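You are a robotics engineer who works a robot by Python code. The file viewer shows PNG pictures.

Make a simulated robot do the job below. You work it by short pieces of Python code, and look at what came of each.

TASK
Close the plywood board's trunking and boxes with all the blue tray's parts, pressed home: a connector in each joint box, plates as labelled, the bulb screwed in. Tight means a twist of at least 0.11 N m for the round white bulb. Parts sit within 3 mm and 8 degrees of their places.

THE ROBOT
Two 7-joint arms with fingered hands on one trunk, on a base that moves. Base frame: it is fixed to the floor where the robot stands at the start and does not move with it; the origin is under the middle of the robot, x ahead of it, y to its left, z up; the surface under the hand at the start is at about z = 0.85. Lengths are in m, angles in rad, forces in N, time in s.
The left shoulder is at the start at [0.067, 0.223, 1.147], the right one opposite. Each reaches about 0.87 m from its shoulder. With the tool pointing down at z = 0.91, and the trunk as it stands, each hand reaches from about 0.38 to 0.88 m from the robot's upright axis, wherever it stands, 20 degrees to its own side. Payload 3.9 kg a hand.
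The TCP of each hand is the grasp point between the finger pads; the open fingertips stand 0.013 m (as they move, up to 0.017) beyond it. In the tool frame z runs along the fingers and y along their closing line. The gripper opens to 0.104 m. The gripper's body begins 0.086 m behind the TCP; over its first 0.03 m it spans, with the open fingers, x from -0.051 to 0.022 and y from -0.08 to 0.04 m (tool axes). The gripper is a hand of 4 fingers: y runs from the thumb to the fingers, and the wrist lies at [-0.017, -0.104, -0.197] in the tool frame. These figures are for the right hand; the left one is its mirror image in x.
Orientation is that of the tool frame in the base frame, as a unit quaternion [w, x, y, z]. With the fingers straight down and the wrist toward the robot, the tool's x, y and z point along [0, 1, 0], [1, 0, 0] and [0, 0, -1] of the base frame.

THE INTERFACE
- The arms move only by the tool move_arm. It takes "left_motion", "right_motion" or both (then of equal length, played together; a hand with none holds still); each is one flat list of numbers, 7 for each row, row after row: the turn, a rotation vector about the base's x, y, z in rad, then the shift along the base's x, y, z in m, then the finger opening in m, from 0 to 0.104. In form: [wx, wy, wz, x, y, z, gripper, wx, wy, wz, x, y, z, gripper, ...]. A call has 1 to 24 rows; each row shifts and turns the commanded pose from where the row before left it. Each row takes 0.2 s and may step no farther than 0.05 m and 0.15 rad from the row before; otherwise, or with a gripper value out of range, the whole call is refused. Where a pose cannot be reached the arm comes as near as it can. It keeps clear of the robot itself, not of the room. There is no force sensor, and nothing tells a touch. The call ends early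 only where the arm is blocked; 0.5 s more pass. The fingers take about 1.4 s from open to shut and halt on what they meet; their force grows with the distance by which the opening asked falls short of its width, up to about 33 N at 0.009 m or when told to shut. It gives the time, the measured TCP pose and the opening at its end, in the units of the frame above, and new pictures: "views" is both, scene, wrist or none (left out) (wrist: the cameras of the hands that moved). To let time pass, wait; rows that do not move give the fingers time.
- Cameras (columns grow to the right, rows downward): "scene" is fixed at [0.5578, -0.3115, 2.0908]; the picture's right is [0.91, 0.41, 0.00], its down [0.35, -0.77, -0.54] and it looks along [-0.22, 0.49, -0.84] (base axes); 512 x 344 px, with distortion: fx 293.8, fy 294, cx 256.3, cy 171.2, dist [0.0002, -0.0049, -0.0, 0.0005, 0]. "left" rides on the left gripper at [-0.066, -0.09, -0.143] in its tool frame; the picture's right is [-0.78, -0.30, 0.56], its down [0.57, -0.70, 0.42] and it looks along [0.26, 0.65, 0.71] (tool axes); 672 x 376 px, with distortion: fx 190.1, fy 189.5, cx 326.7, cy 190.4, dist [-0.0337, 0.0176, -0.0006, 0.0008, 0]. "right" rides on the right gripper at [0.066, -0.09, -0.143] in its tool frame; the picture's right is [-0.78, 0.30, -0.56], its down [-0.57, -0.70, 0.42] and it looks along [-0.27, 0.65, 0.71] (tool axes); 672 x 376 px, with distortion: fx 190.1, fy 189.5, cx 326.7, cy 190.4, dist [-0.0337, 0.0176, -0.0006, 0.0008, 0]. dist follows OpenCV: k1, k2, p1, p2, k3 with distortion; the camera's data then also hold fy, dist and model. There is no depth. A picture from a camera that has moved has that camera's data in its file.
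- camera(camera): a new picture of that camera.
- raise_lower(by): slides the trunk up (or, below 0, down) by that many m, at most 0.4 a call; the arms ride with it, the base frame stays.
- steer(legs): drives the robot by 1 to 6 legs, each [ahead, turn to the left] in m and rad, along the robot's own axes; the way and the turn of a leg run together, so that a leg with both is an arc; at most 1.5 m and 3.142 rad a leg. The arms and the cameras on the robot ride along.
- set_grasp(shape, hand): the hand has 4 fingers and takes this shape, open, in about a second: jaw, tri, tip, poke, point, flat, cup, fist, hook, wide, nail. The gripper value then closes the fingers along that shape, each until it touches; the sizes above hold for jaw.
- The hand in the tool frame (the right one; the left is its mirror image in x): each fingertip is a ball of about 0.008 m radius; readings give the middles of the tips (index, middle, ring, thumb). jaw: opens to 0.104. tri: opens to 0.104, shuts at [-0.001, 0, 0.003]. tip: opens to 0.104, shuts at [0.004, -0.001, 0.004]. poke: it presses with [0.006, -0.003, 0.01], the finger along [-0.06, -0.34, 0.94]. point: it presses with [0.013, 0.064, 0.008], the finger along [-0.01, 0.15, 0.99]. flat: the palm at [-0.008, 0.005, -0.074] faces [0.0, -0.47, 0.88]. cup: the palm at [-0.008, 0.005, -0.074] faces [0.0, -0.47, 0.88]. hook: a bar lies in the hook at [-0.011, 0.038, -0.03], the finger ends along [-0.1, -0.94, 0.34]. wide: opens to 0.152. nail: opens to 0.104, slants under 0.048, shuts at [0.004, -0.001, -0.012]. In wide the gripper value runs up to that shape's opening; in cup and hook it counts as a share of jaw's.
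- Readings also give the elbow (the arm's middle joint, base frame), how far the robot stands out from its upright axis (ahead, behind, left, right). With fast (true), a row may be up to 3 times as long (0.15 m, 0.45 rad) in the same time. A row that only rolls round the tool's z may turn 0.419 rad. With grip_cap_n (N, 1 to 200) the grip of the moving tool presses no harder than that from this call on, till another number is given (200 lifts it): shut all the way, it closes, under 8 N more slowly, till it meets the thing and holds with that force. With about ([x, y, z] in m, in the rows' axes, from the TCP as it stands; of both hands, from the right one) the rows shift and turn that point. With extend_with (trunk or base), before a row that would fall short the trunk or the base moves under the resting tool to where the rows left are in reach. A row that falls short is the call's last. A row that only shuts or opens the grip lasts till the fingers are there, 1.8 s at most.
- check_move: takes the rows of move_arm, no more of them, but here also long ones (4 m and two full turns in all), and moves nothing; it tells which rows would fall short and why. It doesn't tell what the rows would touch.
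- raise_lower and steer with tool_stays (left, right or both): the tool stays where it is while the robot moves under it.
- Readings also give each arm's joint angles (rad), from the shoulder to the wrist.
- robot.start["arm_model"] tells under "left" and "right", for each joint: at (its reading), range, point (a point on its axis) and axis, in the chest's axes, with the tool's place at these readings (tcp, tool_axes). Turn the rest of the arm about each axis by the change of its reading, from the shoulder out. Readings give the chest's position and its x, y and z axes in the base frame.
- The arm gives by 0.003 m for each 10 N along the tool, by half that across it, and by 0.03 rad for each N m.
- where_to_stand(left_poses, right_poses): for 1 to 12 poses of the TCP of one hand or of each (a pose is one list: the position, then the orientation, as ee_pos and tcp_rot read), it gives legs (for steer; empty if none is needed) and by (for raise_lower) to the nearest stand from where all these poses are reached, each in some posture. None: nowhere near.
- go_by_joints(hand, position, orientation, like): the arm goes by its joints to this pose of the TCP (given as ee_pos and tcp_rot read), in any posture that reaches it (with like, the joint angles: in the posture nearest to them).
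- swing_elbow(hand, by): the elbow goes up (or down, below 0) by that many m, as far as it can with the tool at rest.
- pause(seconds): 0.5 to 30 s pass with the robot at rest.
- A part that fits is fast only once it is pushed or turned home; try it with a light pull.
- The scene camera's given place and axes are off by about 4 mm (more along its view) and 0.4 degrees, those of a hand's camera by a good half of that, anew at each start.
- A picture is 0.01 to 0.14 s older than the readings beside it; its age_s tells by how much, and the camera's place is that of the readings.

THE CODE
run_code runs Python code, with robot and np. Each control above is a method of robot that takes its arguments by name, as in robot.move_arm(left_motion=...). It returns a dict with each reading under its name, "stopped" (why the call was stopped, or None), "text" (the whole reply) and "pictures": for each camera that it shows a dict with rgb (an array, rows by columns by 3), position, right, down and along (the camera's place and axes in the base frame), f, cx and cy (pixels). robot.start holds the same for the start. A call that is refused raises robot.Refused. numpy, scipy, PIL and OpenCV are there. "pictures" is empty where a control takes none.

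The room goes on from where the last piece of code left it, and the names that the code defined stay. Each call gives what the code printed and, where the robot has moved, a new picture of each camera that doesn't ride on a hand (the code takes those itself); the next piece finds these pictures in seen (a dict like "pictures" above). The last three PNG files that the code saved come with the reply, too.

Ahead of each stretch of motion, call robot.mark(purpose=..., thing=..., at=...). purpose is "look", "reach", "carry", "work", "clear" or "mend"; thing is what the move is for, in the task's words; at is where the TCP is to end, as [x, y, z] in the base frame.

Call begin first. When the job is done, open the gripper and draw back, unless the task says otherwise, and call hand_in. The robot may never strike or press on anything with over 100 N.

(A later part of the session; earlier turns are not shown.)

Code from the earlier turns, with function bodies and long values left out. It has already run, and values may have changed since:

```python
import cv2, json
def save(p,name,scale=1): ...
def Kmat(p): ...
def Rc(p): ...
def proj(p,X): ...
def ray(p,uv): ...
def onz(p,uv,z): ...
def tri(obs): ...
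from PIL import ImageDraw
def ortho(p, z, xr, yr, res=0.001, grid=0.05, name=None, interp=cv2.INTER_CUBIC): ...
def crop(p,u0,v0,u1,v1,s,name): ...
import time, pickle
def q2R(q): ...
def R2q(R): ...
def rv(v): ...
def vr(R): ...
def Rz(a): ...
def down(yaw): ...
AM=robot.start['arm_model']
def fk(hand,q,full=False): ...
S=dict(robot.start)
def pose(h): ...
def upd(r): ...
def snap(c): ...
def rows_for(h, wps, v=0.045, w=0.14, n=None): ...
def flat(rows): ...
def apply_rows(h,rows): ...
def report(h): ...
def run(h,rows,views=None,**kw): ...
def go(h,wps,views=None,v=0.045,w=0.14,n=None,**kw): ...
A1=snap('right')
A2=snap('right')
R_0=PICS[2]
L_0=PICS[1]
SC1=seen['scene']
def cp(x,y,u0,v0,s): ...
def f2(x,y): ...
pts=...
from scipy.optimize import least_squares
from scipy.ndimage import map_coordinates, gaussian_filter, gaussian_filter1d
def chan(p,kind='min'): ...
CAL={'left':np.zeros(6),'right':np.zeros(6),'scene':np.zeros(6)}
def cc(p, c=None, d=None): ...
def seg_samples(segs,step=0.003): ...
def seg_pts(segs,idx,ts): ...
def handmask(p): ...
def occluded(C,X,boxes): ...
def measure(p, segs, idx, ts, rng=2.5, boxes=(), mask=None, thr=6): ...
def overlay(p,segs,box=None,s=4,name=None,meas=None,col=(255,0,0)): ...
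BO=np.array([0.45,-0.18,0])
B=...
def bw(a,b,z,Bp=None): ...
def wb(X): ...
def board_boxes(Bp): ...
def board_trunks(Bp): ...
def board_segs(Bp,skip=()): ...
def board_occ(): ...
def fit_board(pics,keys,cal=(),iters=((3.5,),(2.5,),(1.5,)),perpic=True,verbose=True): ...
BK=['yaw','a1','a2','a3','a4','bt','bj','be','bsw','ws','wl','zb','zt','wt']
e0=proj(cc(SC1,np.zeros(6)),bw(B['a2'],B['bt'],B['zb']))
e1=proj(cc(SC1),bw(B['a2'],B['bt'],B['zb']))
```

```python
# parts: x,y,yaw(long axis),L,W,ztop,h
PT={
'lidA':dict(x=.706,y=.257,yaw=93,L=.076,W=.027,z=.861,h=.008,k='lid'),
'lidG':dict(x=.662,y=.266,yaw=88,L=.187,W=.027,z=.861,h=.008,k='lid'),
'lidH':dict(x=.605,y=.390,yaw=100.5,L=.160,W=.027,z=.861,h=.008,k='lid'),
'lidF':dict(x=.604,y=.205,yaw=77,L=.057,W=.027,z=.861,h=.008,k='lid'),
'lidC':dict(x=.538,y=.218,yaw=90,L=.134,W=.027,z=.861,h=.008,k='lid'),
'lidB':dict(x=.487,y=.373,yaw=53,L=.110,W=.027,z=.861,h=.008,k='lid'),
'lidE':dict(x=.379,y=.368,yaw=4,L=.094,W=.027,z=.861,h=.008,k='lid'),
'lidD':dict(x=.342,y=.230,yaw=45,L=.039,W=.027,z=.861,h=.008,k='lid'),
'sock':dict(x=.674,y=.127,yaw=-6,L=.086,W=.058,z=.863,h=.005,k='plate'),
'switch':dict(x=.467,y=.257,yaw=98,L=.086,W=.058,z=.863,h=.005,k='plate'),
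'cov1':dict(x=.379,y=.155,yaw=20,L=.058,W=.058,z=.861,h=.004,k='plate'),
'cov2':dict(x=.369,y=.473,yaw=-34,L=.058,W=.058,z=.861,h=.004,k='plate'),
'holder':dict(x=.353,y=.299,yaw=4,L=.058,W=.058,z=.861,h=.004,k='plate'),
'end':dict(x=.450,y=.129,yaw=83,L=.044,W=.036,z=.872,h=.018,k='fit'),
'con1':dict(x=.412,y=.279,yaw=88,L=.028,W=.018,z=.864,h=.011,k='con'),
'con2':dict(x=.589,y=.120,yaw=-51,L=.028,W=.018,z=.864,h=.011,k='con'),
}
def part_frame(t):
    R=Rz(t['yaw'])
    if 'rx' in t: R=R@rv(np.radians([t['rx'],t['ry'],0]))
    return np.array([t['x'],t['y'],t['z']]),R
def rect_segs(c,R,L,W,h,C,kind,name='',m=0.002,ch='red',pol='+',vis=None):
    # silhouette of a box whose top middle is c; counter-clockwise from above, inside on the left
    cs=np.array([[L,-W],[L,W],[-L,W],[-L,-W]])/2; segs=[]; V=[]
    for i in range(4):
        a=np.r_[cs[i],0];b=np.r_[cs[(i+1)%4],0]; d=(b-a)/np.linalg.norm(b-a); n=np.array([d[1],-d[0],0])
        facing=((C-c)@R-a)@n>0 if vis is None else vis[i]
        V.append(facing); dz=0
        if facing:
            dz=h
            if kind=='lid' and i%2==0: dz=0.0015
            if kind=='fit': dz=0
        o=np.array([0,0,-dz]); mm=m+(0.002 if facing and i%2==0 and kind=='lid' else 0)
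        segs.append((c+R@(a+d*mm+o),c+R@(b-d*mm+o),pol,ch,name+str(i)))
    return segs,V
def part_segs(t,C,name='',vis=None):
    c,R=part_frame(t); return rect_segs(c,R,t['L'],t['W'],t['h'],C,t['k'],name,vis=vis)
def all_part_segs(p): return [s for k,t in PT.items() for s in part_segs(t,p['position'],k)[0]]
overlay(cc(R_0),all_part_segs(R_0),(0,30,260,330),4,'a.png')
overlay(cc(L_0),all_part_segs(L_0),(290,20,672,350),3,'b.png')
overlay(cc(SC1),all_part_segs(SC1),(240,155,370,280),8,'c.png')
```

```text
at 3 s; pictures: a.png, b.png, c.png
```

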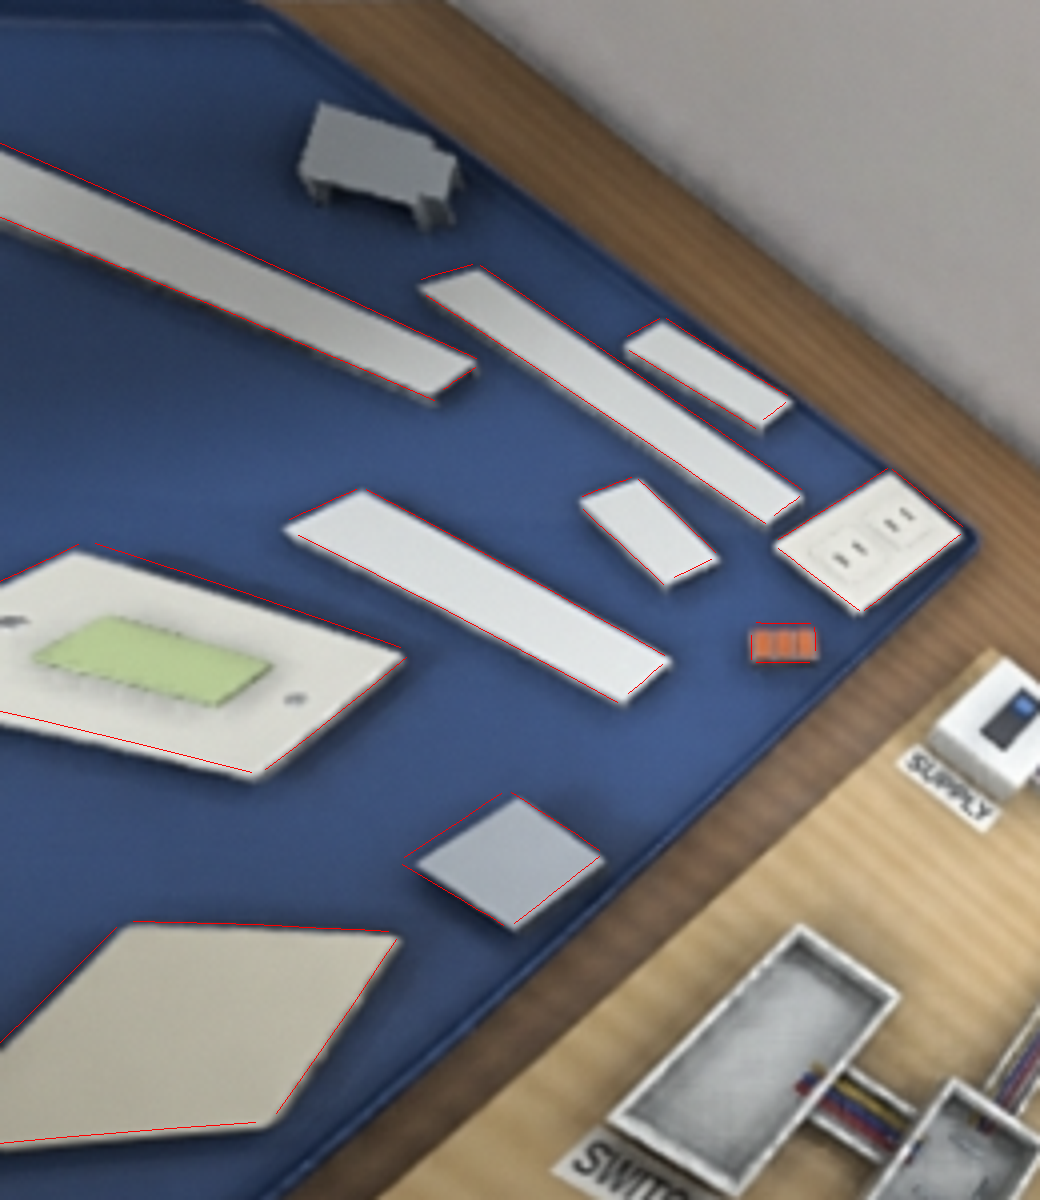

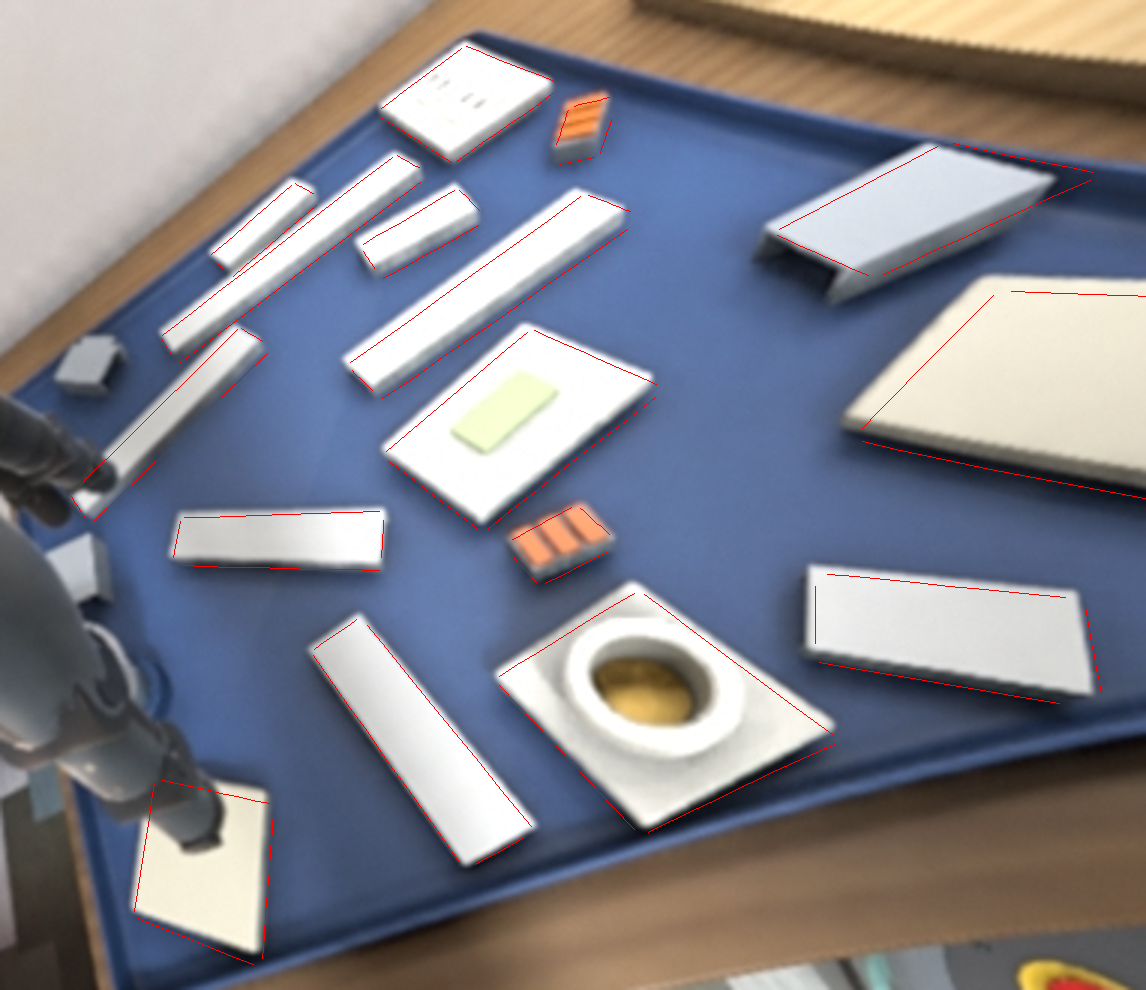

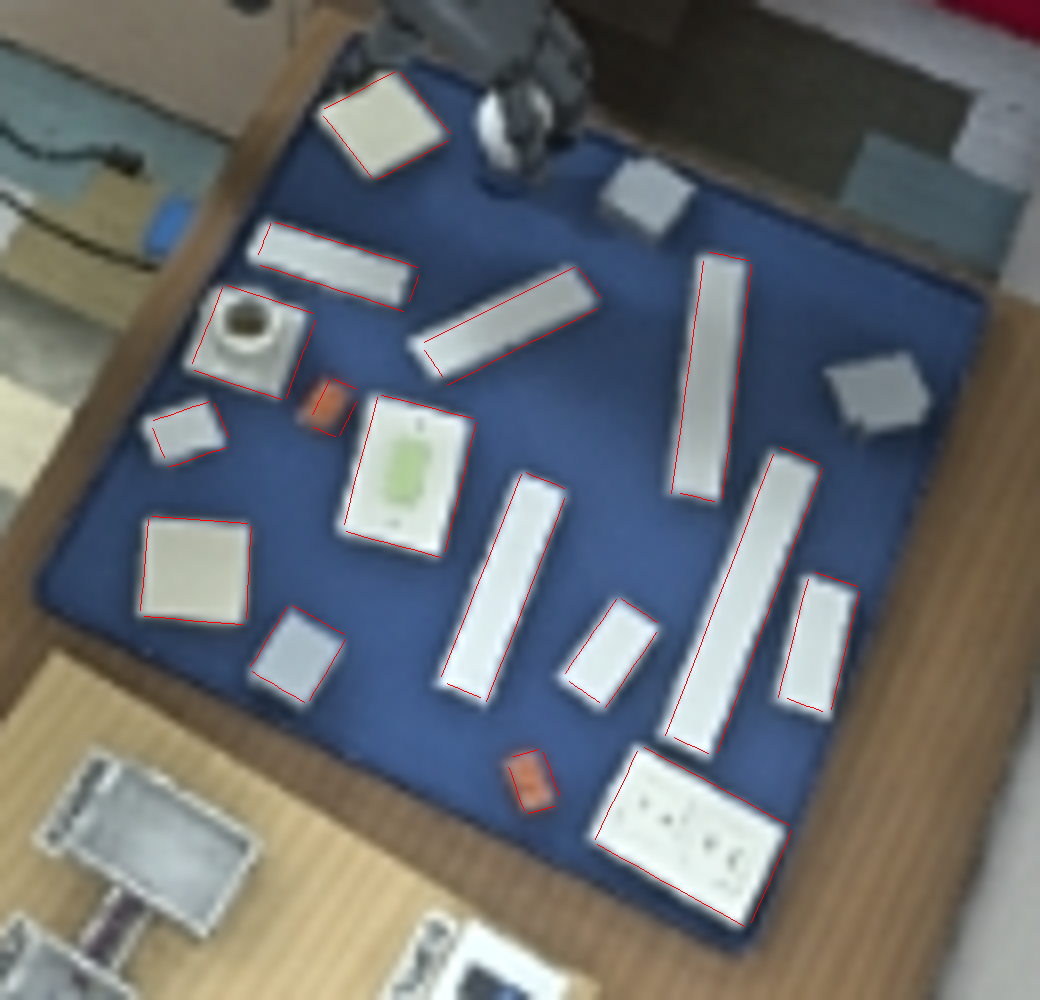

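```python
BIAS={'left':0.3,'right':0.3,'scene':0.3}
def rect_segs(c,R,L,W,h,C,kind,name='',m=0.002,ch='red',pol='+',vis=None,frac=0.5):
    cs=np.array([[L,-W],[L,W],[-L,W],[-L,-W]])/2; segs=[]; V=[]
    for i in range(4):
        a=np.r_[cs[i],0];b=np.r_[cs[(i+1)%4],0]; d=(b-a)/np.linalg.norm(b-a); n=np.array([d[1],-d[0],0])
        facing=((C-c)@R-a)@n>0 if vis is None else vis[i]
        V.append(facing); dz=0
        if facing:
            dz=h
            if kind=='lid' and i%2==0: dz=0.0015
            if kind=='fit': dz=0.002
        o=np.array([0,0,-dz*frac]); mm=m+(0.001 if facing and i%2==0 and kind=='lid' else 0)
        segs.append((c+R@(a+d*mm+o),c+R@(b-d*mm+o),pol,ch,name+str(i),R@np.array([0,0,dz])))
    return segs,V
def seg_tau(p,segs,idx,m):
    tau=np.zeros(len(segs))
    for j,s in enumerate(segs):
        w=idx==j
        if not w.any(): continue
        mid=(s[0]+s[1])/2; sep=abs((proj(p,mid+s[5])-proj(p,mid))@m[w][0,3:5]) if len(s)>5 else 0
        tau[j]=np.hypot(0.15,0.4*sep)
    return tau
def whiten(e,idx,tau,sig=0.4):
    e=np.sign(e)*np.sqrt(2*1.0**2*(np.sqrt(1+(e/1.0)**2)-1))
    n=np.bincount(idx,minlength=len(tau)); mean=np.bincount(idx,e,minlength=len(tau))/np.maximum(n,1)
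    lam=np.sqrt(sig**2/(sig**2+n*tau**2))
    return (e-((1-lam)*mean)[idx])/sig
SH={'lid':['W','z'],'con':['L','W','z']}
def fit_parts(names,pics,cal=(),rngs=(5,3,2),free=('x','y','yaw','L','W','z'),bias=True,verbose=True,thr=8):
    # parameter map with shared sizes
    keys=[];mp={}
    for n in names:
        for f in free:
            k=(PT[n]['k'],f) if f in SH.get(PT[n]['k'],[]) else (n,f)
            if k not in keys: keys.append(k)
            mp[n,f]=keys.index(k)
    sc=lambda f:1 if f in('yaw','rx','ry') else 1e-3
    x00=np.zeros(len(keys))
    for (n,f),j in mp.items(): x00[j]=PT[n][f]/sc(f)
    for rng in rngs:
        M=[]
        for p in pics:
            q=cc(p); nn=[n for n in names if n not in p.get('gone',())]; V={n:part_segs(PT[n],q['position'])[1] for n in nn}
            segs=[s for n in nn for s in part_segs(PT[n],q['position'],n)[0]]; idx,ts=seg_samples(segs,0.004 if p['cam']=='scene' else 0.002)
            m=measure(q,segs,idx,ts,rng if p['cam']!='scene' else min(rng,2),(),p.get('mask',handmask(p)),thr=thr); i=m[:,0].astype(int); p['meas']=m
            M.append((nn,V,idx[i],ts[i],m,seg_tau(q,segs,idx[i],m)))
        cams=sorted({p['cam'] for p in pics}) if bias else []
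        def unpack(x):
            T={n:dict(PT[n]) for n in names}
            for (n,f),j in mp.items(): T[n][f]=x[j]*sc(f)
            o=len(keys);C=dict(CAL);Bi=dict(BIAS)
            for c in cal: C[c]=x[o:o+6];o+=6
            for c in cams: Bi[c]=x[o];o+=1
            return T,C,Bi
        def res(x):
            T,C,Bi=unpack(x);r=[]
            for p,(nn,V,idx,ts,m,tau) in zip(pics,M):
                if not len(idx): continue
                q=cc(p,C[p['cam']]); segs=[s for n in nn for s in part_segs(T[n],q['position'],n,V[n])[0]]
                X,_=seg_pts(segs,idx,ts)
                e=((proj(q,X)-m[:,1:3])*m[:,3:5]).sum(1)-Bi[p['cam']]
                r.append(whiten(e,idx,tau))
            for c in cal: r.append(C[c]/np.array([.2,.2,.2,1.5,1.5,2.]))
            r.append(np.array([(Bi[c]-.2)/.3 for c in cams])); r.append((x[:len(keys)]-x00)/8)
            return np.concatenate(r)
        x0=np.zeros(len(keys))
        for (n,f),j in mp.items(): x0[j]=PT[n][f]/sc(f)
        x0=np.r_[x0,np.concatenate([CAL[c] for c in cal]) if cal else [],[BIAS[c] for c in cams]]
        sol=least_squares(res,x0,max_nfev=12)
        T,C,Bi=unpack(sol.x)
        for n in names: PT[n].update(T[n])
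        CAL.update(C);BIAS.update(Bi)
    if verbose:
        sd=np.sqrt(np.diag(np.linalg.inv(sol.jac.T@sol.jac)))
        for n in names: print(n,' '.join('%s %.1f(%.1f)'%(f,PT[n][f]/sc(f),sd[mp[n,f]]) for f in free))
        print('rms',np.sqrt(np.mean(sol.fun**2)).round(2),{c:CAL[c].round(2) for c in cal},{c:round(BIAS[c],2) for c in cams})
PT['cov1'].update(x=.381,y=.157); PT['end'].update(L=.041,W=.037,x=.449,y=.128)
t0=time.time()
fit_parts(list(PT),[R_0,A1,L_0,SC1],cal=['left'])
print(time.time()-t0)
overlay(cc(R_0),all_part_segs(R_0),(0,30,260,330),4,'a.png',R_0['meas'])
overlay(cc(L_0),all_part_segs(L_0),(290,20,672,350),3,'b.png',L_0['meas'])
```

```text
lidA x 704.2(0.3) y 254.7(0.3) yaw 94.4(0.2) L 75.9(0.5) W 28.4(0.3) z 858.7(0.3)
lidG x 659.4(0.3) y 264.4(0.3) yaw 87.6(0.1) L 186.6(0.5) W 28.4(0.3) z 858.7(0.3)
lidH x 602.4(0.3) y 390.2(0.7) yaw 101.2(0.1) L 157.9(1.3) W 28.4(0.3) z 858.7(0.3)
lidF x 603.0(0.2) y 203.9(0.2) yaw 75.1(0.2) L 58.2(0.5) W 28.4(0.3) z 858.7(0.3)
lidC x 537.2(0.2) y 217.1(0.2) yaw 90.6(0.1) L 134.6(0.4) W 28.4(0.3) z 858.7(0.3)
lidB x 481.6(0.3) y 372.8(0.4) yaw 52.2(0.1) L 112.4(0.6) W 28.4(0.3) z 858.7(0.3)
lidE x 373.2(0.3) y 367.0(0.4) yaw 4.8(0.1) L 94.7(0.4) W 28.4(0.3) z 858.7(0.3)
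lidD x 336.9(0.2) y 229.0(0.4) yaw 44.6(0.2) L 40.1(0.2) W 28.4(0.3) z 858.7(0.3)
sock x 670.4(0.4) y 126.0(0.2) yaw -7.4(0.1) L 86.1(0.7) W 57.3(0.6) z 861.7(0.4)
switch x 464.0(0.2) y 255.5(0.2) yaw 99.2(0.1) L 85.6(0.6) W 57.7(0.5) z 862.0(0.6)
cov1 x 377.7(0.2) y 154.6(0.4) yaw 19.8(0.1) L 58.4(0.3) W 57.1(0.5) z 858.1(1.0)
cov2 x 365.4(0.4) y 471.7(1.2) yaw -32.2(0.2) L 58.3(0.7) W 58.4(0.9) z 860.6(2.3)
holder x 348.1(0.2) y 297.6(0.4) yaw 5.9(0.1) L 58.0(0.4) W 58.0(0.5) z 862.3(1.2)
end x 450.0(0.1) y 126.7(0.2) yaw 81.2(0.2) L 41.3(0.4) W 34.1(0.3) z 867.8(0.4)
con1 x 406.1(0.4) y 277.4(0.4) yaw 82.4(0.9) L 27.8(0.5) W 17.4(0.6) z 862.5(0.5)
con2 x 586.8(0.3) y 118.0(0.3) yaw -48.9(0.7) L 27.8(0.5) W 17.4(0.6) z 862.5(0.5)
rms 0.31 {'left': array([-0.15,  0.17, -0.14,  2.59,  5.45, -2.81])} {'left': np.float64(0.19), 'right': np.float64(0.21), 'scene': np.float64(0.05)}
87.46758246421814
at 3 s; pictures: a.png, b.png
```

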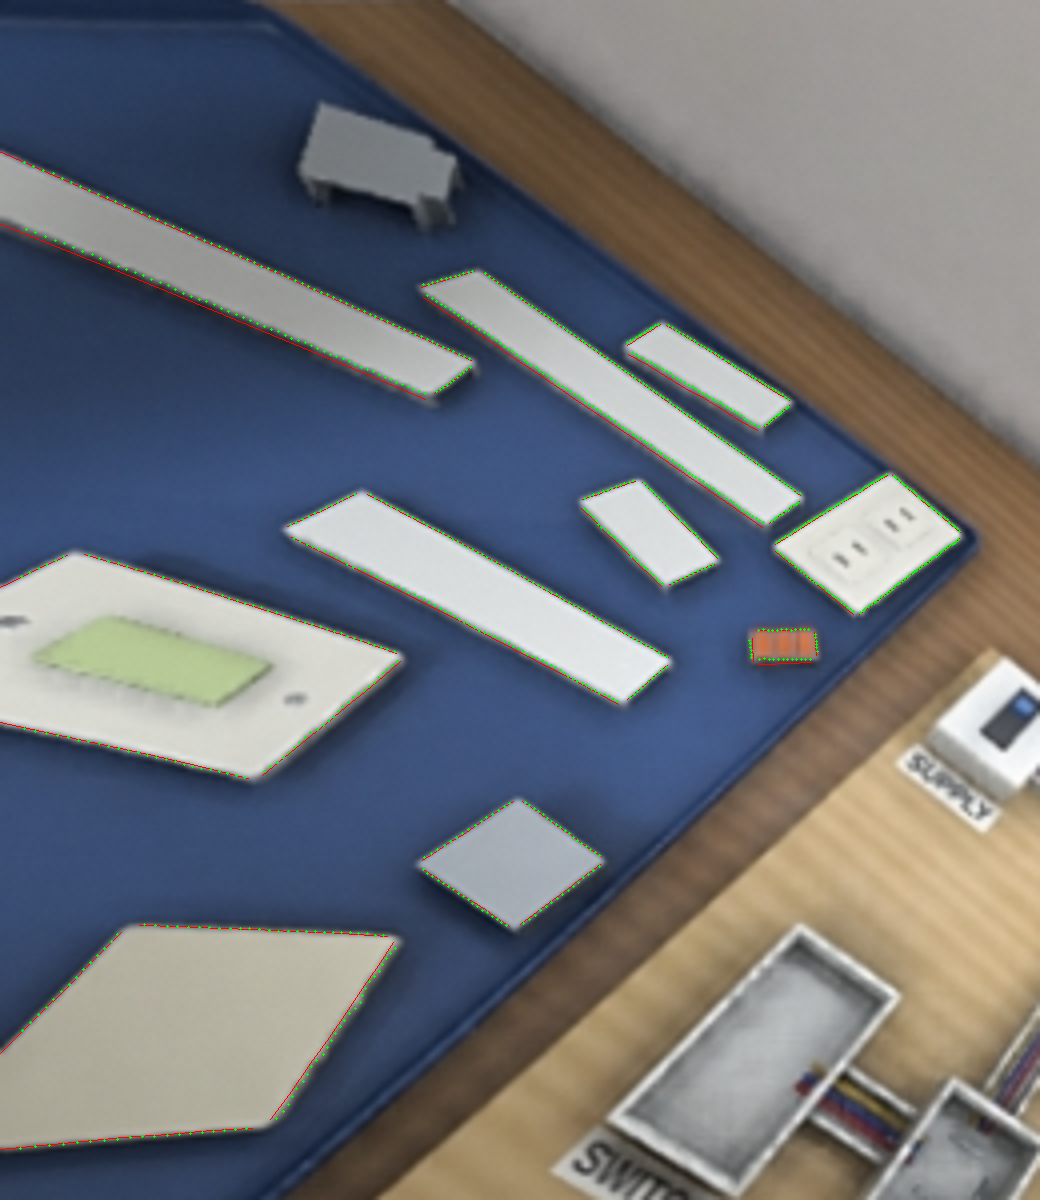

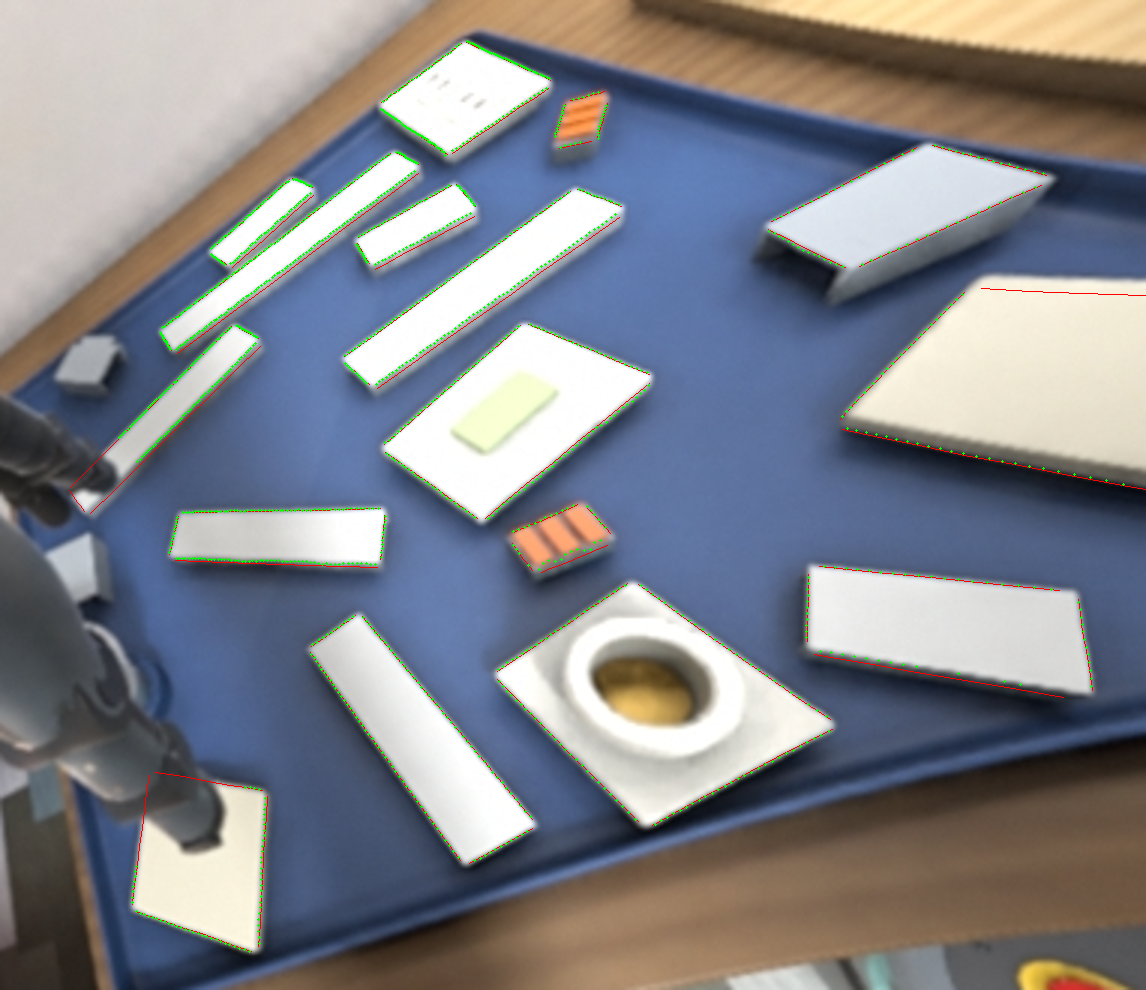

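```python
def P7(p,yaw): return [float(x) for x in list(p)+R2q(down(yaw))]
by=B['yaw']
ext=[P7([.704,.255,.86],4),P7([.70,.425,.87],0),P7([.365,.472,.86],-32),P7([.337,.229,.86],-45),P7([.373,.367,.86],-85),
 P7(bw(B['a1'],B['be'],.88),by),P7(bw(B['a4'],B['be'],.89),by),P7(bw(.02,B['be'],.88),by-90),P7(bw(B['a4'],-0.05,.88),by),P7(bw(B['a2'],B['bsw'],.89),by-90),P7(bw(B['a2'],B['bt'],.88),by),P7(bw(B['a1'],.13,.88),by)]
print(np.round(ext,3))
print(robot.where_to_stand(left_poses=ext)['text'])
ext2=[P7([.704,.255,.86],4),P7([.70,.425,.87],45),P7([.365,.472,.86],58),P7([.337,.229,.86],-45+180),P7([.373,.367,.86],95),
 P7(bw(B['a1'],B['be'],.88),by),P7(bw(B['a4'],B['be'],.89),by),P7(bw(.02,B['be'],.88),by+90),P7(bw(B['a4'],-0.05,.88),by),P7(bw(B['a2'],B['bsw'],.89),by+90),P7(bw(B['a2'],B['bt'],.88),by),P7(bw(B['a1'],.13,.88),by)]
print(robot.where_to_stand(right_poses=ext2)['text'])
for e in ext: print(np.round(e[:3],3),robot.where_to_stand(left_poses=[e])['text'][:150].replace('\n',' | '))
ortho(cc(SC1),0.2,(-0.5,0.8),(-0.7,0.9),0.002,0.1,name='a.png')
ortho(cc(SC1),0.85,(-0.5,0.9),(-0.7,1.3),0.002,0.1,name='b.png')
```

```text
[[ 0.704  0.255  0.86   0.     0.682  0.731  0.   ]
 [ 0.7    0.425  0.87   0.     0.707  0.707  0.   ]
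 [ 0.365  0.472  0.86   0.     0.875  0.485  0.   ]
 [ 0.337  0.229  0.86   0.     0.924  0.383  0.   ]
 [ 0.373  0.367  0.86   0.     0.999  0.044  0.   ]
 [ 0.554 -0.373  0.88   0.     0.754  0.657  0.   ]
 [ 0.327 -0.342  0.89   0.     0.754  0.657  0.   ]
 [ 0.446 -0.358  0.88   0.     0.998 -0.069  0.   ]
 [ 0.344 -0.216  0.88   0.     0.754  0.657  0.   ]
 [ 0.427  0.002  0.89   0.     0.998 -0.069  0.   ]
 [ 0.414 -0.094  0.88   0.     0.754  0.657  0.   ]
 [ 0.596 -0.069  0.88   0.     0.754  0.657  0.   ]]
legs: [[0.0, -1.571], [0.075, 0.0], [0.0, 1.309]]
by: 0.0
legs: [[0.0, -1.571], [-0.225, 0.0], [0.0, 1.833]]
by: 0.0
[0.704 0.255 0.86 ] legs: [[0.0, -0.262]] | by: 0.0
[0.7   0.425 0.87 ] legs: [[0.0, -1.571], [-0.075, 0.0], [0.0, 1.309]] | by: 0.0
[0.365 0.472 0.86 ] legs: [] | by: 0.0
[0.337 0.229 0.86 ] legs: [] | by: 0.0
[0.373 0.367 0.86 ] legs: [] | by: 0.0
[ 0.554 -0.373  0.88 ] legs: [[0.0, -1.571], [0.225, 0.0], [0.0, 1.571]] | by: 0.0
[ 0.327 -0.342  0.89 ] legs: [[0.0, -1.571], [0.075, 0.0], [0.0, 1.571]] | by: 0.0
[ 0.446 -0.358  0.88 ] legs: [[0.0, -1.571], [0.225, 0.0], [0.0, 1.571]] | by: 0.0
[ 0.344 -0.216  0.88 ] legs: [] | by: 0.0
[0.427 0.002 0.89 ] legs: [] | by: 0.0
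[ 0.414 -0.094  0.88 ] legs: [] | by: 0.0
[ 0.596 -0.069  0.88 ] legs: [] | by: 0.0
at 3 s; pictures: scene, a.png, b.png
```

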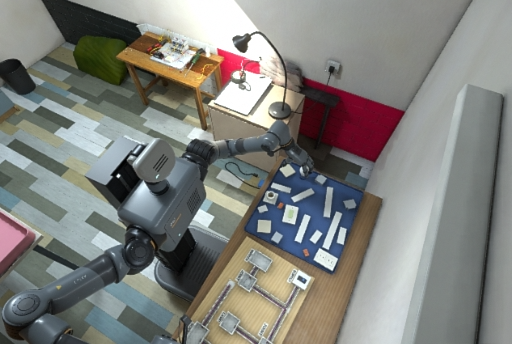

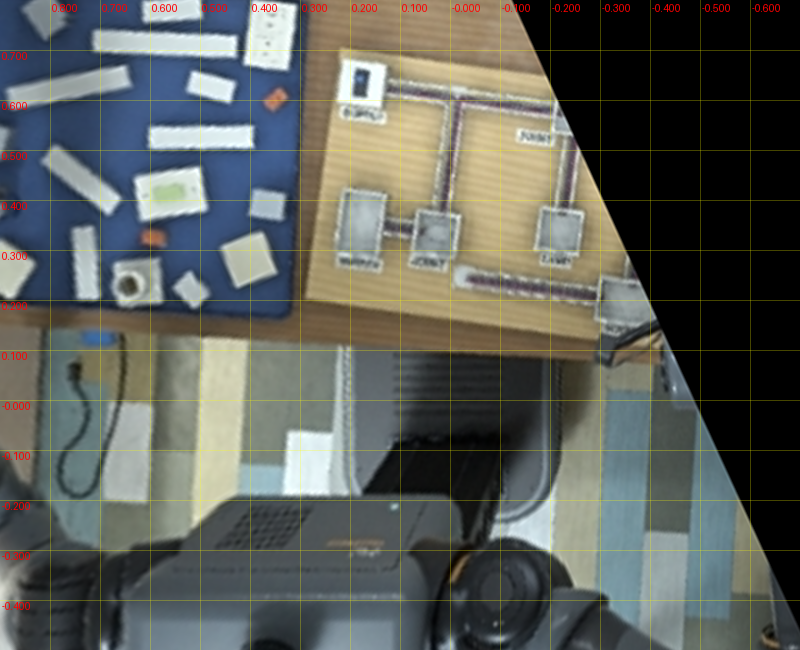

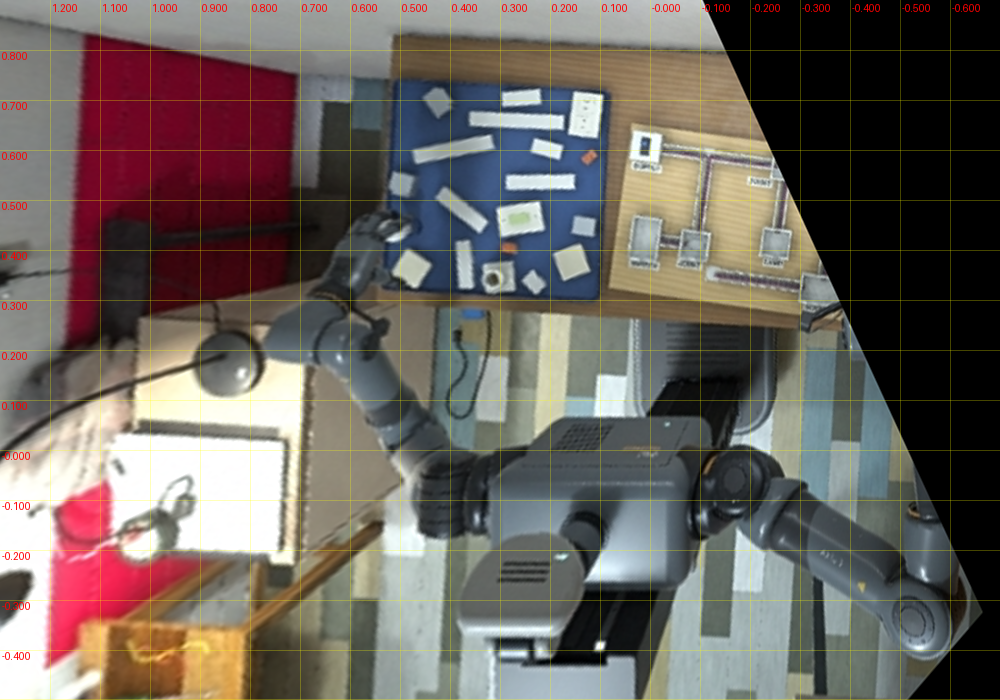

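```python
LIM=np.array(AM['left']['range'])
_AX={h:np.array(AM[h]['axis'])/np.linalg.norm(AM[h]['axis'],axis=1,keepdims=True) for h in AM}
_PT={h:np.array(AM[h]['point']) for h in AM}; _AT={h:np.array(AM[h]['at']) for h in AM}
def _rod(a,th):
    K=np.array([[0,-a[2],a[1]],[a[2],0,-a[0]],[-a[1],a[0],0]]); return np.eye(3)+np.sin(th)*K+(1-np.cos(th))*K@K
_T={}
for h in AM:
    u,s,vt=np.linalg.svd(np.array(AM[h]['tool_axes']).T);_T[h]=u@vt
def fk(h,q):
    R=np.eye(3);t=np.zeros(3);ax=np.zeros((7,3));pt=np.zeros((7,3))
    for i in range(7):
        a=_AX[h][i];p=_PT[h][i];ax[i]=R@a;pt[i]=R@p+t
        Ri=_rod(a,q[i]-_AT[h][i]);t=R@(p-Ri@p)+t;R=R@Ri
    return R@np.array(AM[h]['tcp'])+t,R@_T[h],ax,pt
def ik(h,p,R,q0,it=60,mid=0.05):
    q=np.array(q0,float)
    for k in range(it):
        pp,RR,ax,pt=fk(h,q); e=np.r_[p-pp,0.3*vr(R@RR.T)]
        J=np.vstack([np.cross(ax,pp-pt).T,0.3*ax.T])
        Ji=J.T@np.linalg.inv(J@J.T+1e-4*np.eye(6))
        lo=np.clip(0.5-(q-LIM[:,0]),0,None);hi=np.clip(0.5-(LIM[:,1]-q),0,None)
        dq=Ji@e+(np.eye(7)-Ji@J)@((lo-hi)*0.5*(k<it-8))
        dq*=min(1,0.3/np.abs(dq).max()) if np.abs(dq).max()>0 else 1
        q=np.clip(q+dq,LIM[:,0],LIM[:,1])
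    pp,RR,ax,pt=fk(h,q)
    return q,np.linalg.norm(np.r_[p-pp,0.3*vr(R@RR.T)]),min((q-LIM[:,0]).min(),(LIM[:,1]-q).min()),pt
def to_chest(p,R,st):
    Rb=Rz(st[2]); return Rb.T@(np.array(p)-np.array([st[0],st[1],st[3]])),Rb.T@R
qL=np.array(S['left_joint angles'])
tests={'lidA':([.704,.255,.86],4),'tee':([.70,.425,.87],35),'tee-':([.70,.425,.87],-55),'cov2':([.365,.472,.86],-32),'lidD':([.337,.229,.86],-45),'lidE':([.373,.367,.86],-85),'holder':([.348,.298,.87],6),'holder-':([.348,.298,.87],-84),
'cov1':([.378,.155,.86],-70),'sock':([.67,.126,.86],-97),'con2':([.587,.118,.86],41),'con2-':([.587,.118,.86],-139),
'elbow':(bw(B['a1'],B['be'],.88),by),'elbow-':(bw(B['a1'],B['be'],.88),by-90),'F':(bw(B['a1'],-.133,.88),by),'SO':(bw(B['a4'],B['be'],.89),by),'SO-':(bw(B['a4'],B['be'],.89),by-90),'G':(bw(.02,B['be'],.88),by-90),'H':(bw(B['a4'],-0.05,.88),by),'SW':(bw(B['a2'],B['bsw'],.89),by-90),'J1':(bw(B['a2'],B['bt'],.88),by),'D':(bw(B['a2'],.128,.88),by),'end':(bw(B['a4'],.038,.88),by),
'bulb0':(bw(B['a3'],B['bj'],.94),0),'bulb-60':(bw(B['a3'],B['bj'],.94),-60),'bulb-130':(bw(B['a3'],B['bj'],.94),-130)}
stands=[(0,0,0,1.147),(0,0,-20,1.147),(0,0,-30,1.147),(0,0,-40,1.147),(0.03,-0.08,-20,1.147),(0,0,-30,1.25),(0.05,-0.15,-15,1.2)]
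for k,(p,yaw) in tests.items():
    s=''
    for st in stands:
        pc,Rc_=to_chest(p,down(yaw),st); q,e,mg,pt=ik('left',pc,Rc_,qL)
        s+=' | e%4.0f m%.2f el%.2f ez%.2f'%(e*1000,mg,q[3],pt[3][2]+st[3])
    print('%-8s'%k,s)
```

```text
lidA      | e   0 m0.73 el1.48 ez0.97 | e   0 m0.64 el1.77 ez0.94 | e   0 m0.61 el1.86 ez0.93 | e   0 m0.60 el1.92 ez0.92 | e   0 m0.65 el1.81 ez0.93 | e   0 m0.83 el1.69 ez1.00 | e   0 m0.80 el1.66 ez0.98
tee       | e   0 m0.66 el1.30 ez0.98 | e   0 m0.58 el1.56 ez0.95 | e   0 m0.58 el1.62 ez0.94 | e   0 m0.59 el1.65 ez0.94 | e   0 m0.64 el1.51 ez0.95 | e   0 m0.81 el1.46 ez1.02 | e   0 m0.83 el1.28 ez1.01
tee-      | e   3 m0.28 el0.32 ez1.12 | e   0 m0.50 el0.98 ez1.04 | e   0 m0.50 el1.04 ez1.04 | e   0 m0.50 el1.01 ez1.05 | e   0 m0.47 el0.65 ez1.08 | e   0 m0.57 el0.78 ez1.12 | e  48 m0.15 el0.18 ez1.16
cov2      | e   0 m0.35 el2.17 ez0.95 | e   0 m0.33 el2.18 ez0.95 | e   0 m0.37 el2.14 ez0.95 | e   0 m0.32 el2.05 ez0.96 | e   0 m0.40 el1.92 ez0.98 | e   0 m0.48 el1.98 ez1.03 | e   0 m0.47 el1.59 ez1.04
lidD      | e  92 m0.00 el2.51 ez0.90 | e 186 m0.00 el2.51 ez0.95 | e 198 m0.00 el2.51 ez0.98 | e 155 m0.00 el2.51 ez0.99 | e  94 m0.00 el2.51 ez0.95 | e  46 m0.00 el2.51 ez1.07 | e   0 m0.06 el2.46 ez0.99
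lidE      | e   0 m0.40 el2.11 ez1.05 | e   0 m0.31 el2.20 ez1.02 | e   0 m0.23 el2.20 ez1.01 | e   0 m0.16 el2.16 ez1.01 | e   0 m0.26 el2.01 ez1.04 | e   0 m0.31 el2.05 ez1.08 | e   0 m0.32 el1.72 ez1.10
holder    | e  96 m0.00 el2.51 ez0.88 | e 264 m0.00 el2.51 ez0.99 | e 231 m0.00 el2.51 ez0.99 | e 157 m0.00 el2.51 ez1.00 | e 147 m0.00 el2.51 ez0.94 | e  43 m0.00 el2.51 ez1.10 | e   0 m0.01 el2.51 ez0.97
holder-   | e   0 m0.16 el2.35 ez1.04 | e   0 m0.05 el2.46 ez1.00 | e   0 m0.04 el2.47 ez0.99 | e   0 m0.08 el2.44 ez0.99 | e   0 m0.21 el2.30 ez1.02 | e   0 m0.20 el2.32 ez1.06 | e   0 m0.27 el2.06 ez1.08
cov1      | e   0 m0.00 el2.51 ez0.92 | e  95 m0.00 el2.51 ez0.94 | e 126 m0.00 el2.51 ez0.94 | e 138 m0.00 el2.51 ez0.96 | e  73 m0.00 el2.51 ez0.96 | e   7 m0.00 el2.51 ez1.02 | e   0 m0.05 el2.46 ez1.01
sock      | e   0 m0.49 el0.91 ez1.06 | e   0 m0.50 el1.42 ez1.03 | e   0 m0.50 el1.54 ez1.03 | e   0 m0.50 el1.61 ez1.03 | e   0 m0.50 el1.50 ez1.05 | e   0 m0.50 el1.38 ez1.07 | e   0 m0.49 el1.35 ez1.09
con2      | e   0 m0.18 el1.67 ez0.90 | e   0 m0.21 el1.94 ez0.87 | e   0 m0.22 el2.07 ez0.86 | e   0 m0.23 el2.19 ez0.86 | e   0 m0.25 el2.13 ez0.86 | e   0 m0.42 el1.92 ez0.96 | e   0 m0.40 el2.10 ez0.91
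con2-     | e   0 m0.44 el1.07 ez1.14 | e   0 m0.46 el1.55 ez1.12 | e   0 m0.47 el1.67 ez1.13 | e   0 m0.50 el1.72 ez1.14 | e   0 m0.45 el1.66 ez1.14 | e   0 m0.49 el1.53 ez1.15 | e   0 m0.45 el1.56 ez1.17
elbow     | e 335 m0.00 el0.03 ez1.22 | e   0 m0.43 el1.02 ez1.09 | e   0 m0.40 el1.23 ez1.02 | e   0 m0.31 el1.48 ez1.01 | e   0 m0.35 el1.51 ez1.02 | e   0 m0.49 el1.03 ez1.09 | e   0 m0.36 el1.61 ez0.98
elbow-    | e  80 m0.12 el0.52 ez1.11 | e   0 m0.49 el0.86 ez1.08 | e   0 m0.70 el1.21 ez1.03 | e   0 m0.73 el1.46 ez1.00 | e   0 m0.69 el1.45 ez1.00 | e   0 m0.61 el1.01 ez1.10 | e   0 m0.72 el1.59 ez1.02
F         | e  21 m0.00 el0.57 ez1.14 | e   0 m0.47 el1.22 ez1.04 | e   0 m0.36 el1.44 ez1.01 | e   0 m0.30 el1.66 ez1.01 | e   0 m0.34 el1.69 ez1.02 | e   0 m0.50 el1.21 ez1.05 | e   0 m0.35 el1.75 ez0.97
SO        | e   0 m0.12 el1.44 ez1.18 | e   0 m0.45 el1.74 ez1.19 | e   0 m0.21 el1.87 ez1.13 | e   3 m0.00 el1.72 ez0.90 | e   0 m0.04 el1.78 ez0.89 | e   0 m0.15 el1.55 ez1.02 | e   0 m0.18 el1.91 ez0.93
SO-       | e   0 m0.39 el1.54 ez1.11 | e   0 m0.53 el1.82 ez0.96 | e   0 m0.53 el1.98 ez0.95 | e   0 m0.40 el2.12 ez0.92 | e   0 m0.37 el2.15 ez0.91 | e   0 m0.64 el1.83 ez1.01 | e   0 m0.26 el2.25 ez0.92
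G         | e   0 m0.22 el0.93 ez1.14 | e   0 m0.55 el1.46 ez1.00 | e   0 m0.73 el1.67 ez0.98 | e   0 m0.67 el1.85 ez0.96 | e   0 m0.66 el1.85 ez0.96 | e   0 m0.67 el1.51 ez1.05 | e   0 m0.54 el1.98 ez0.97
H         | e   0 m0.25 el1.94 ez1.08 | e   0 m0.10 el1.92 ez0.88 | e   0 m0.13 el2.02 ez0.87 | e   0 m0.15 el2.13 ez0.87 | e   0 m0.18 el2.17 ez0.88 | e   0 m0.33 el1.90 ez0.96 | e   0 m0.21 el2.30 ez0.94
SW        | e   0 m0.35 el2.17 ez0.95 | e   0 m0.08 el2.44 ez0.95 | e  14 m0.00 el2.51 ez0.95 | e  56 m0.00 el2.51 ez0.99 | e  23 m0.00 el2.51 ez0.98 | e   0 m0.13 el2.38 ez1.00 | e   0 m0.02 el2.49 ez1.02
J1        | e   0 m0.17 el2.04 ez0.88 | e   0 m0.22 el2.22 ez0.86 | e   0 m0.17 el2.34 ez0.86 | e   0 m0.05 el2.46 ez0.87 | e   0 m0.04 el2.48 ez0.87 | e   0 m0.32 el2.19 ez0.97 | e  10 m0.00 el2.51 ez0.95
D         | e   0 m0.22 el2.13 ez0.87 | e   0 m0.17 el2.34 ez0.86 | e   0 m0.05 el2.46 ez0.86 | e  32 m0.00 el2.51 ez0.87 | e  31 m0.00 el2.51 ez0.88 | e   0 m0.22 el2.29 ez0.98 | e  52 m0.00 el2.51 ez0.96
end       | e   0 m0.13 el2.01 ez0.87 | e   0 m0.22 el2.18 ez0.87 | e   0 m0.23 el2.29 ez0.87 | e   0 m0.11 el2.40 ez0.88 | e   0 m0.07 el2.44 ez0.89 | e   0 m0.37 el2.15 ez0.97 | e   9 m0.00 el2.51 ez0.97
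bulb0     | e   0 m0.48 el1.69 ez1.21 | e   0 m0.48 el2.01 ez1.25 | e   0 m0.35 el2.17 ez1.27 | e   0 m0.19 el2.32 ez1.28 | e   0 m0.16 el2.35 ez1.26 | e   0 m0.14 el1.77 ez0.98 | e   0 m0.18 el2.15 ez0.92
bulb-60   | e   0 m0.50 el1.79 ez1.02 | e   0 m0.42 el2.09 ez0.98 | e   0 m0.27 el2.25 ez0.98 | e   0 m0.12 el2.39 ez0.98 | e   0 m0.11 el2.40 ez0.97 | e   0 m0.42 el2.09 ez0.99 | e   0 m0.05 el2.46 ez0.93
bulb-130  | e   0 m0.47 el1.31 ez1.10 | e   0 m0.50 el1.75 ez1.02 | e   0 m0.50 el1.94 ez1.01 | e   0 m0.42 el2.10 ez1.00 | e   0 m0.42 el2.09 ez1.01 | e   0 m0.53 el1.85 ez1.05 | e   0 m0.30 el2.21 ez1.03
at 3 s; pictures: none, as the robot has not moved
```

```python
tests={'lidA':([.704,.255,.86],4),'tee':([.70,.425,.87],35),'cov2':([.365,.472,.86],-32),'lidD':([.337,.229,.86],-45),'lidDup':([.337,.229,.90],-45),'lidE':([.373,.367,.86],-85),'holder-':([.348,.298,.91],-84),'con1':([.406,.277,.90],-8),
'cov1':([.378,.155,.90],-70),'sock':([.67,.126,.86],-97),'con2':([.587,.118,.86],41),'con2-':([.587,.118,.86],-139),
'elbow':(bw(B['a1'],B['be'],.88),by),'elbow-':(bw(B['a1'],B['be'],.88),by-90),'F':(bw(B['a1'],-.133,.88),by),'SO':(bw(B['a4'],B['be'],.89),by),'G':(bw(.02,B['be'],.88),by-90),'H':(bw(B['a4'],-0.05,.88),by),'SW':(bw(B['a2'],B['bsw'],.92),by-90),'J1':(bw(B['a2'],B['bt'],.92),by),'D':(bw(B['a2'],.128,.91),by),'end':(bw(B['a4'],.038,.91),by),
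'endpick':([.45,.127,.87],-188.8),'bulb0':(bw(B['a3'],B['bj'],.94),0),'bulb-130':(bw(B['a3'],B['bj'],.94),-130)}
stands=[(0,0,-25,1.28),(0,0,-30,1.30),(0,0,-35,1.32),(0,0,-40,1.34),(0.04,-0.025,-30,1.36),(0,0,-45,1.30)]
for k,(p,yaw) in tests.items():
    s=''
    for st in stands:
        pc,Rc_=to_chest(p,down(yaw),st); q,e,mg,pt=ik('left',pc,Rc_,qL)
        s+=' | e%4.0f m%.2f el%.2f ez%.2f'%(e*1000,mg,q[3],pt[3][2]+st[3])
    print('%-8s'%k,s)
```

```text
lidA      | e   0 m0.93 el1.57 ez1.03 | e   0 m0.88 el1.57 ez1.05 | e   0 m0.84 el1.55 ez1.06 | e   0 m0.80 el1.52 ez1.08 | e   0 m0.78 el1.53 ez1.09 | e   0 m0.79 el1.65 ez1.05
tee       | e   0 m0.89 el1.36 ez1.04 | e   0 m0.94 el1.34 ez1.06 | e   0 m0.91 el1.30 ez1.08 | e   0 m0.88 el1.25 ez1.09 | e   0 m0.85 el1.27 ez1.11 | e   0 m0.89 el1.37 ez1.06
cov2      | e   0 m0.50 el1.95 ez1.05 | e   0 m0.50 el1.87 ez1.07 | e   0 m0.49 el1.78 ez1.09 | e   0 m0.46 el1.68 ez1.11 | e   0 m0.50 el1.65 ez1.13 | e   0 m0.42 el1.73 ez1.07
lidD      | e   0 m0.00 el2.51 ez1.09 | e   0 m0.06 el2.45 ez1.12 | e   0 m0.08 el2.39 ez1.15 | e   0 m0.05 el2.32 ez1.18 | e   0 m0.08 el2.28 ez1.19 | e   0 m0.00 el2.42 ez1.14
lidDup    | e  59 m0.00 el2.51 ez1.09 | e  30 m0.00 el2.51 ez1.12 | e   0 m0.01 el2.51 ez1.15 | e   0 m0.04 el2.44 ez1.18 | e   0 m0.05 el2.40 ez1.20 | e   8 m0.00 el2.51 ez1.14
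lidE      | e   0 m0.39 el2.00 ez1.10 | e   0 m0.37 el1.95 ez1.11 | e   0 m0.36 el1.88 ez1.13 | e   0 m0.36 el1.80 ez1.14 | e   0 m0.39 el1.78 ez1.16 | e   0 m0.29 el1.86 ez1.11
holder-   | e   0 m0.17 el2.34 ez1.10 | e   0 m0.22 el2.30 ez1.11 | e   0 m0.27 el2.24 ez1.12 | e   0 m0.27 el2.17 ez1.14 | e   0 m0.30 el2.16 ez1.16 | e   0 m0.20 el2.24 ez1.12
con1      | e   3 m0.00 el2.51 ez1.07 | e   0 m0.04 el2.48 ez1.10 | e   0 m0.09 el2.43 ez1.14 | e   0 m0.11 el2.37 ez1.16 | e   0 m0.12 el2.33 ez1.18 | e   0 m0.04 el2.47 ez1.12
cov1      | e   8 m0.00 el2.51 ez1.04 | e   0 m0.01 el2.50 ez1.07 | e   0 m0.05 el2.46 ez1.11 | e   0 m0.10 el2.41 ez1.14 | e   0 m0.13 el2.38 ez1.16 | e   5 m0.00 el2.51 ez1.11
sock      | e   0 m0.52 el1.23 ez1.09 | e   0 m0.54 el1.25 ez1.10 | e   0 m0.56 el1.24 ez1.12 | e   0 m0.58 el1.22 ez1.13 | e   0 m0.61 el1.25 ez1.14 | e   0 m0.50 el1.37 ez1.10
con2      | e   0 m0.47 el1.80 ez0.99 | e   0 m0.49 el1.83 ez1.02 | e   0 m0.56 el1.82 ez1.04 | e   0 m0.54 el1.81 ez1.06 | e   0 m0.52 el1.78 ez1.08 | e   0 m0.55 el1.97 ez1.02
con2-     | e   0 m0.49 el1.40 ez1.16 | e   0 m0.49 el1.42 ez1.17 | e   0 m0.49 el1.42 ez1.18 | e   0 m0.50 el1.40 ez1.19 | e   0 m0.50 el1.43 ez1.19 | e   0 m0.50 el1.54 ez1.18
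elbow     | e   0 m0.40 el0.83 ez1.16 | e   0 m0.46 el0.89 ez1.14 | e   0 m0.49 el0.94 ez1.13 | e   0 m0.50 el0.97 ez1.12 | e   0 m0.46 el0.95 ez1.16 | e   0 m0.59 el1.22 ez1.07
elbow-    | e   0 m0.46 el0.67 ez1.17 | e   0 m0.53 el0.83 ez1.15 | e   0 m0.63 el0.94 ez1.15 | e   0 m0.71 el1.03 ez1.15 | e   0 m0.56 el0.98 ez1.17 | e   0 m0.85 el1.29 ez1.10
F         | e   0 m0.48 el1.05 ez1.11 | e   0 m0.50 el1.09 ez1.10 | e   0 m0.50 el1.12 ez1.09 | e   0 m0.54 el1.16 ez1.10 | e   0 m0.49 el1.12 ez1.13 | e   0 m0.58 el1.39 ez1.05
SO        | e   0 m0.25 el1.47 ez1.08 | e   0 m0.26 el1.45 ez1.06 | e   0 m0.30 el1.45 ez1.06 | e   0 m0.34 el1.45 ez1.07 | e   0 m0.34 el1.39 ez1.10 | e   0 m0.27 el1.59 ez1.02
G         | e   0 m0.56 el1.33 ez1.08 | e   0 m0.63 el1.39 ez1.09 | e   0 m0.70 el1.44 ez1.09 | e   0 m0.75 el1.48 ez1.10 | e   0 m0.61 el1.43 ez1.12 | e   0 m0.84 el1.67 ez1.06
H         | e   0 m0.38 el1.79 ez0.99 | e   0 m0.42 el1.80 ez1.01 | e   0 m0.46 el1.81 ez1.03 | e   0 m0.50 el1.81 ez1.05 | e   0 m0.50 el1.74 ez1.07 | e   0 m0.45 el1.96 ez1.01
SW        | e   0 m0.18 el2.33 ez1.03 | e   0 m0.17 el2.34 ez1.04 | e   0 m0.18 el2.34 ez1.07 | e   0 m0.19 el2.33 ez1.10 | e   0 m0.21 el2.31 ez1.11 | e   0 m0.06 el2.45 ez1.07
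J1        | e   0 m0.36 el2.15 ez0.99 | e   0 m0.34 el2.17 ez1.02 | e   0 m0.34 el2.17 ez1.05 | e   0 m0.34 el2.17 ez1.07 | e   0 m0.40 el2.11 ez1.10 | e   0 m0.19 el2.32 ez1.04
D         | e   0 m0.28 el2.24 ez1.00 | e   0 m0.27 el2.24 ez1.03 | e   0 m0.27 el2.24 ez1.06 | e   0 m0.29 el2.23 ez1.09 | e   0 m0.35 el2.17 ez1.12 | e   0 m0.13 el2.38 ez1.06
end       | e   0 m0.41 el2.10 ez1.00 | e   0 m0.41 el2.11 ez1.02 | e   0 m0.40 el2.11 ez1.05 | e   0 m0.41 el2.10 ez1.08 | e   0 m0.48 el2.03 ez1.10 | e   0 m0.27 el2.25 ez1.04
endpick   | e   0 m0.48 el1.98 ez1.23 | e   0 m0.48 el1.99 ez1.24 | e   0 m0.49 el1.98 ez1.24 | e   0 m0.50 el1.96 ez1.25 | e   0 m0.49 el1.97 ez1.25 | e   0 m0.43 el2.08 ez1.25
bulb0     | e   0 m0.19 el1.68 ez1.02 | e   0 m0.25 el1.70 ez1.03 | e   0 m0.29 el1.73 ez1.04 | e   0 m0.34 el1.75 ez1.05 | e   0 m0.36 el1.70 ez1.07 | e   0 m0.27 el1.89 ez1.01
bulb-130  | e   0 m0.57 el1.71 ez1.08 | e   0 m0.59 el1.77 ez1.09 | e   0 m0.62 el1.82 ez1.10 | e   0 m0.64 el1.85 ez1.11 | e   0 m0.66 el1.83 ez1.12 | e   0 m0.51 el2.00 ez1.07
at 3 s; pictures: none, as the robot has not moved
```

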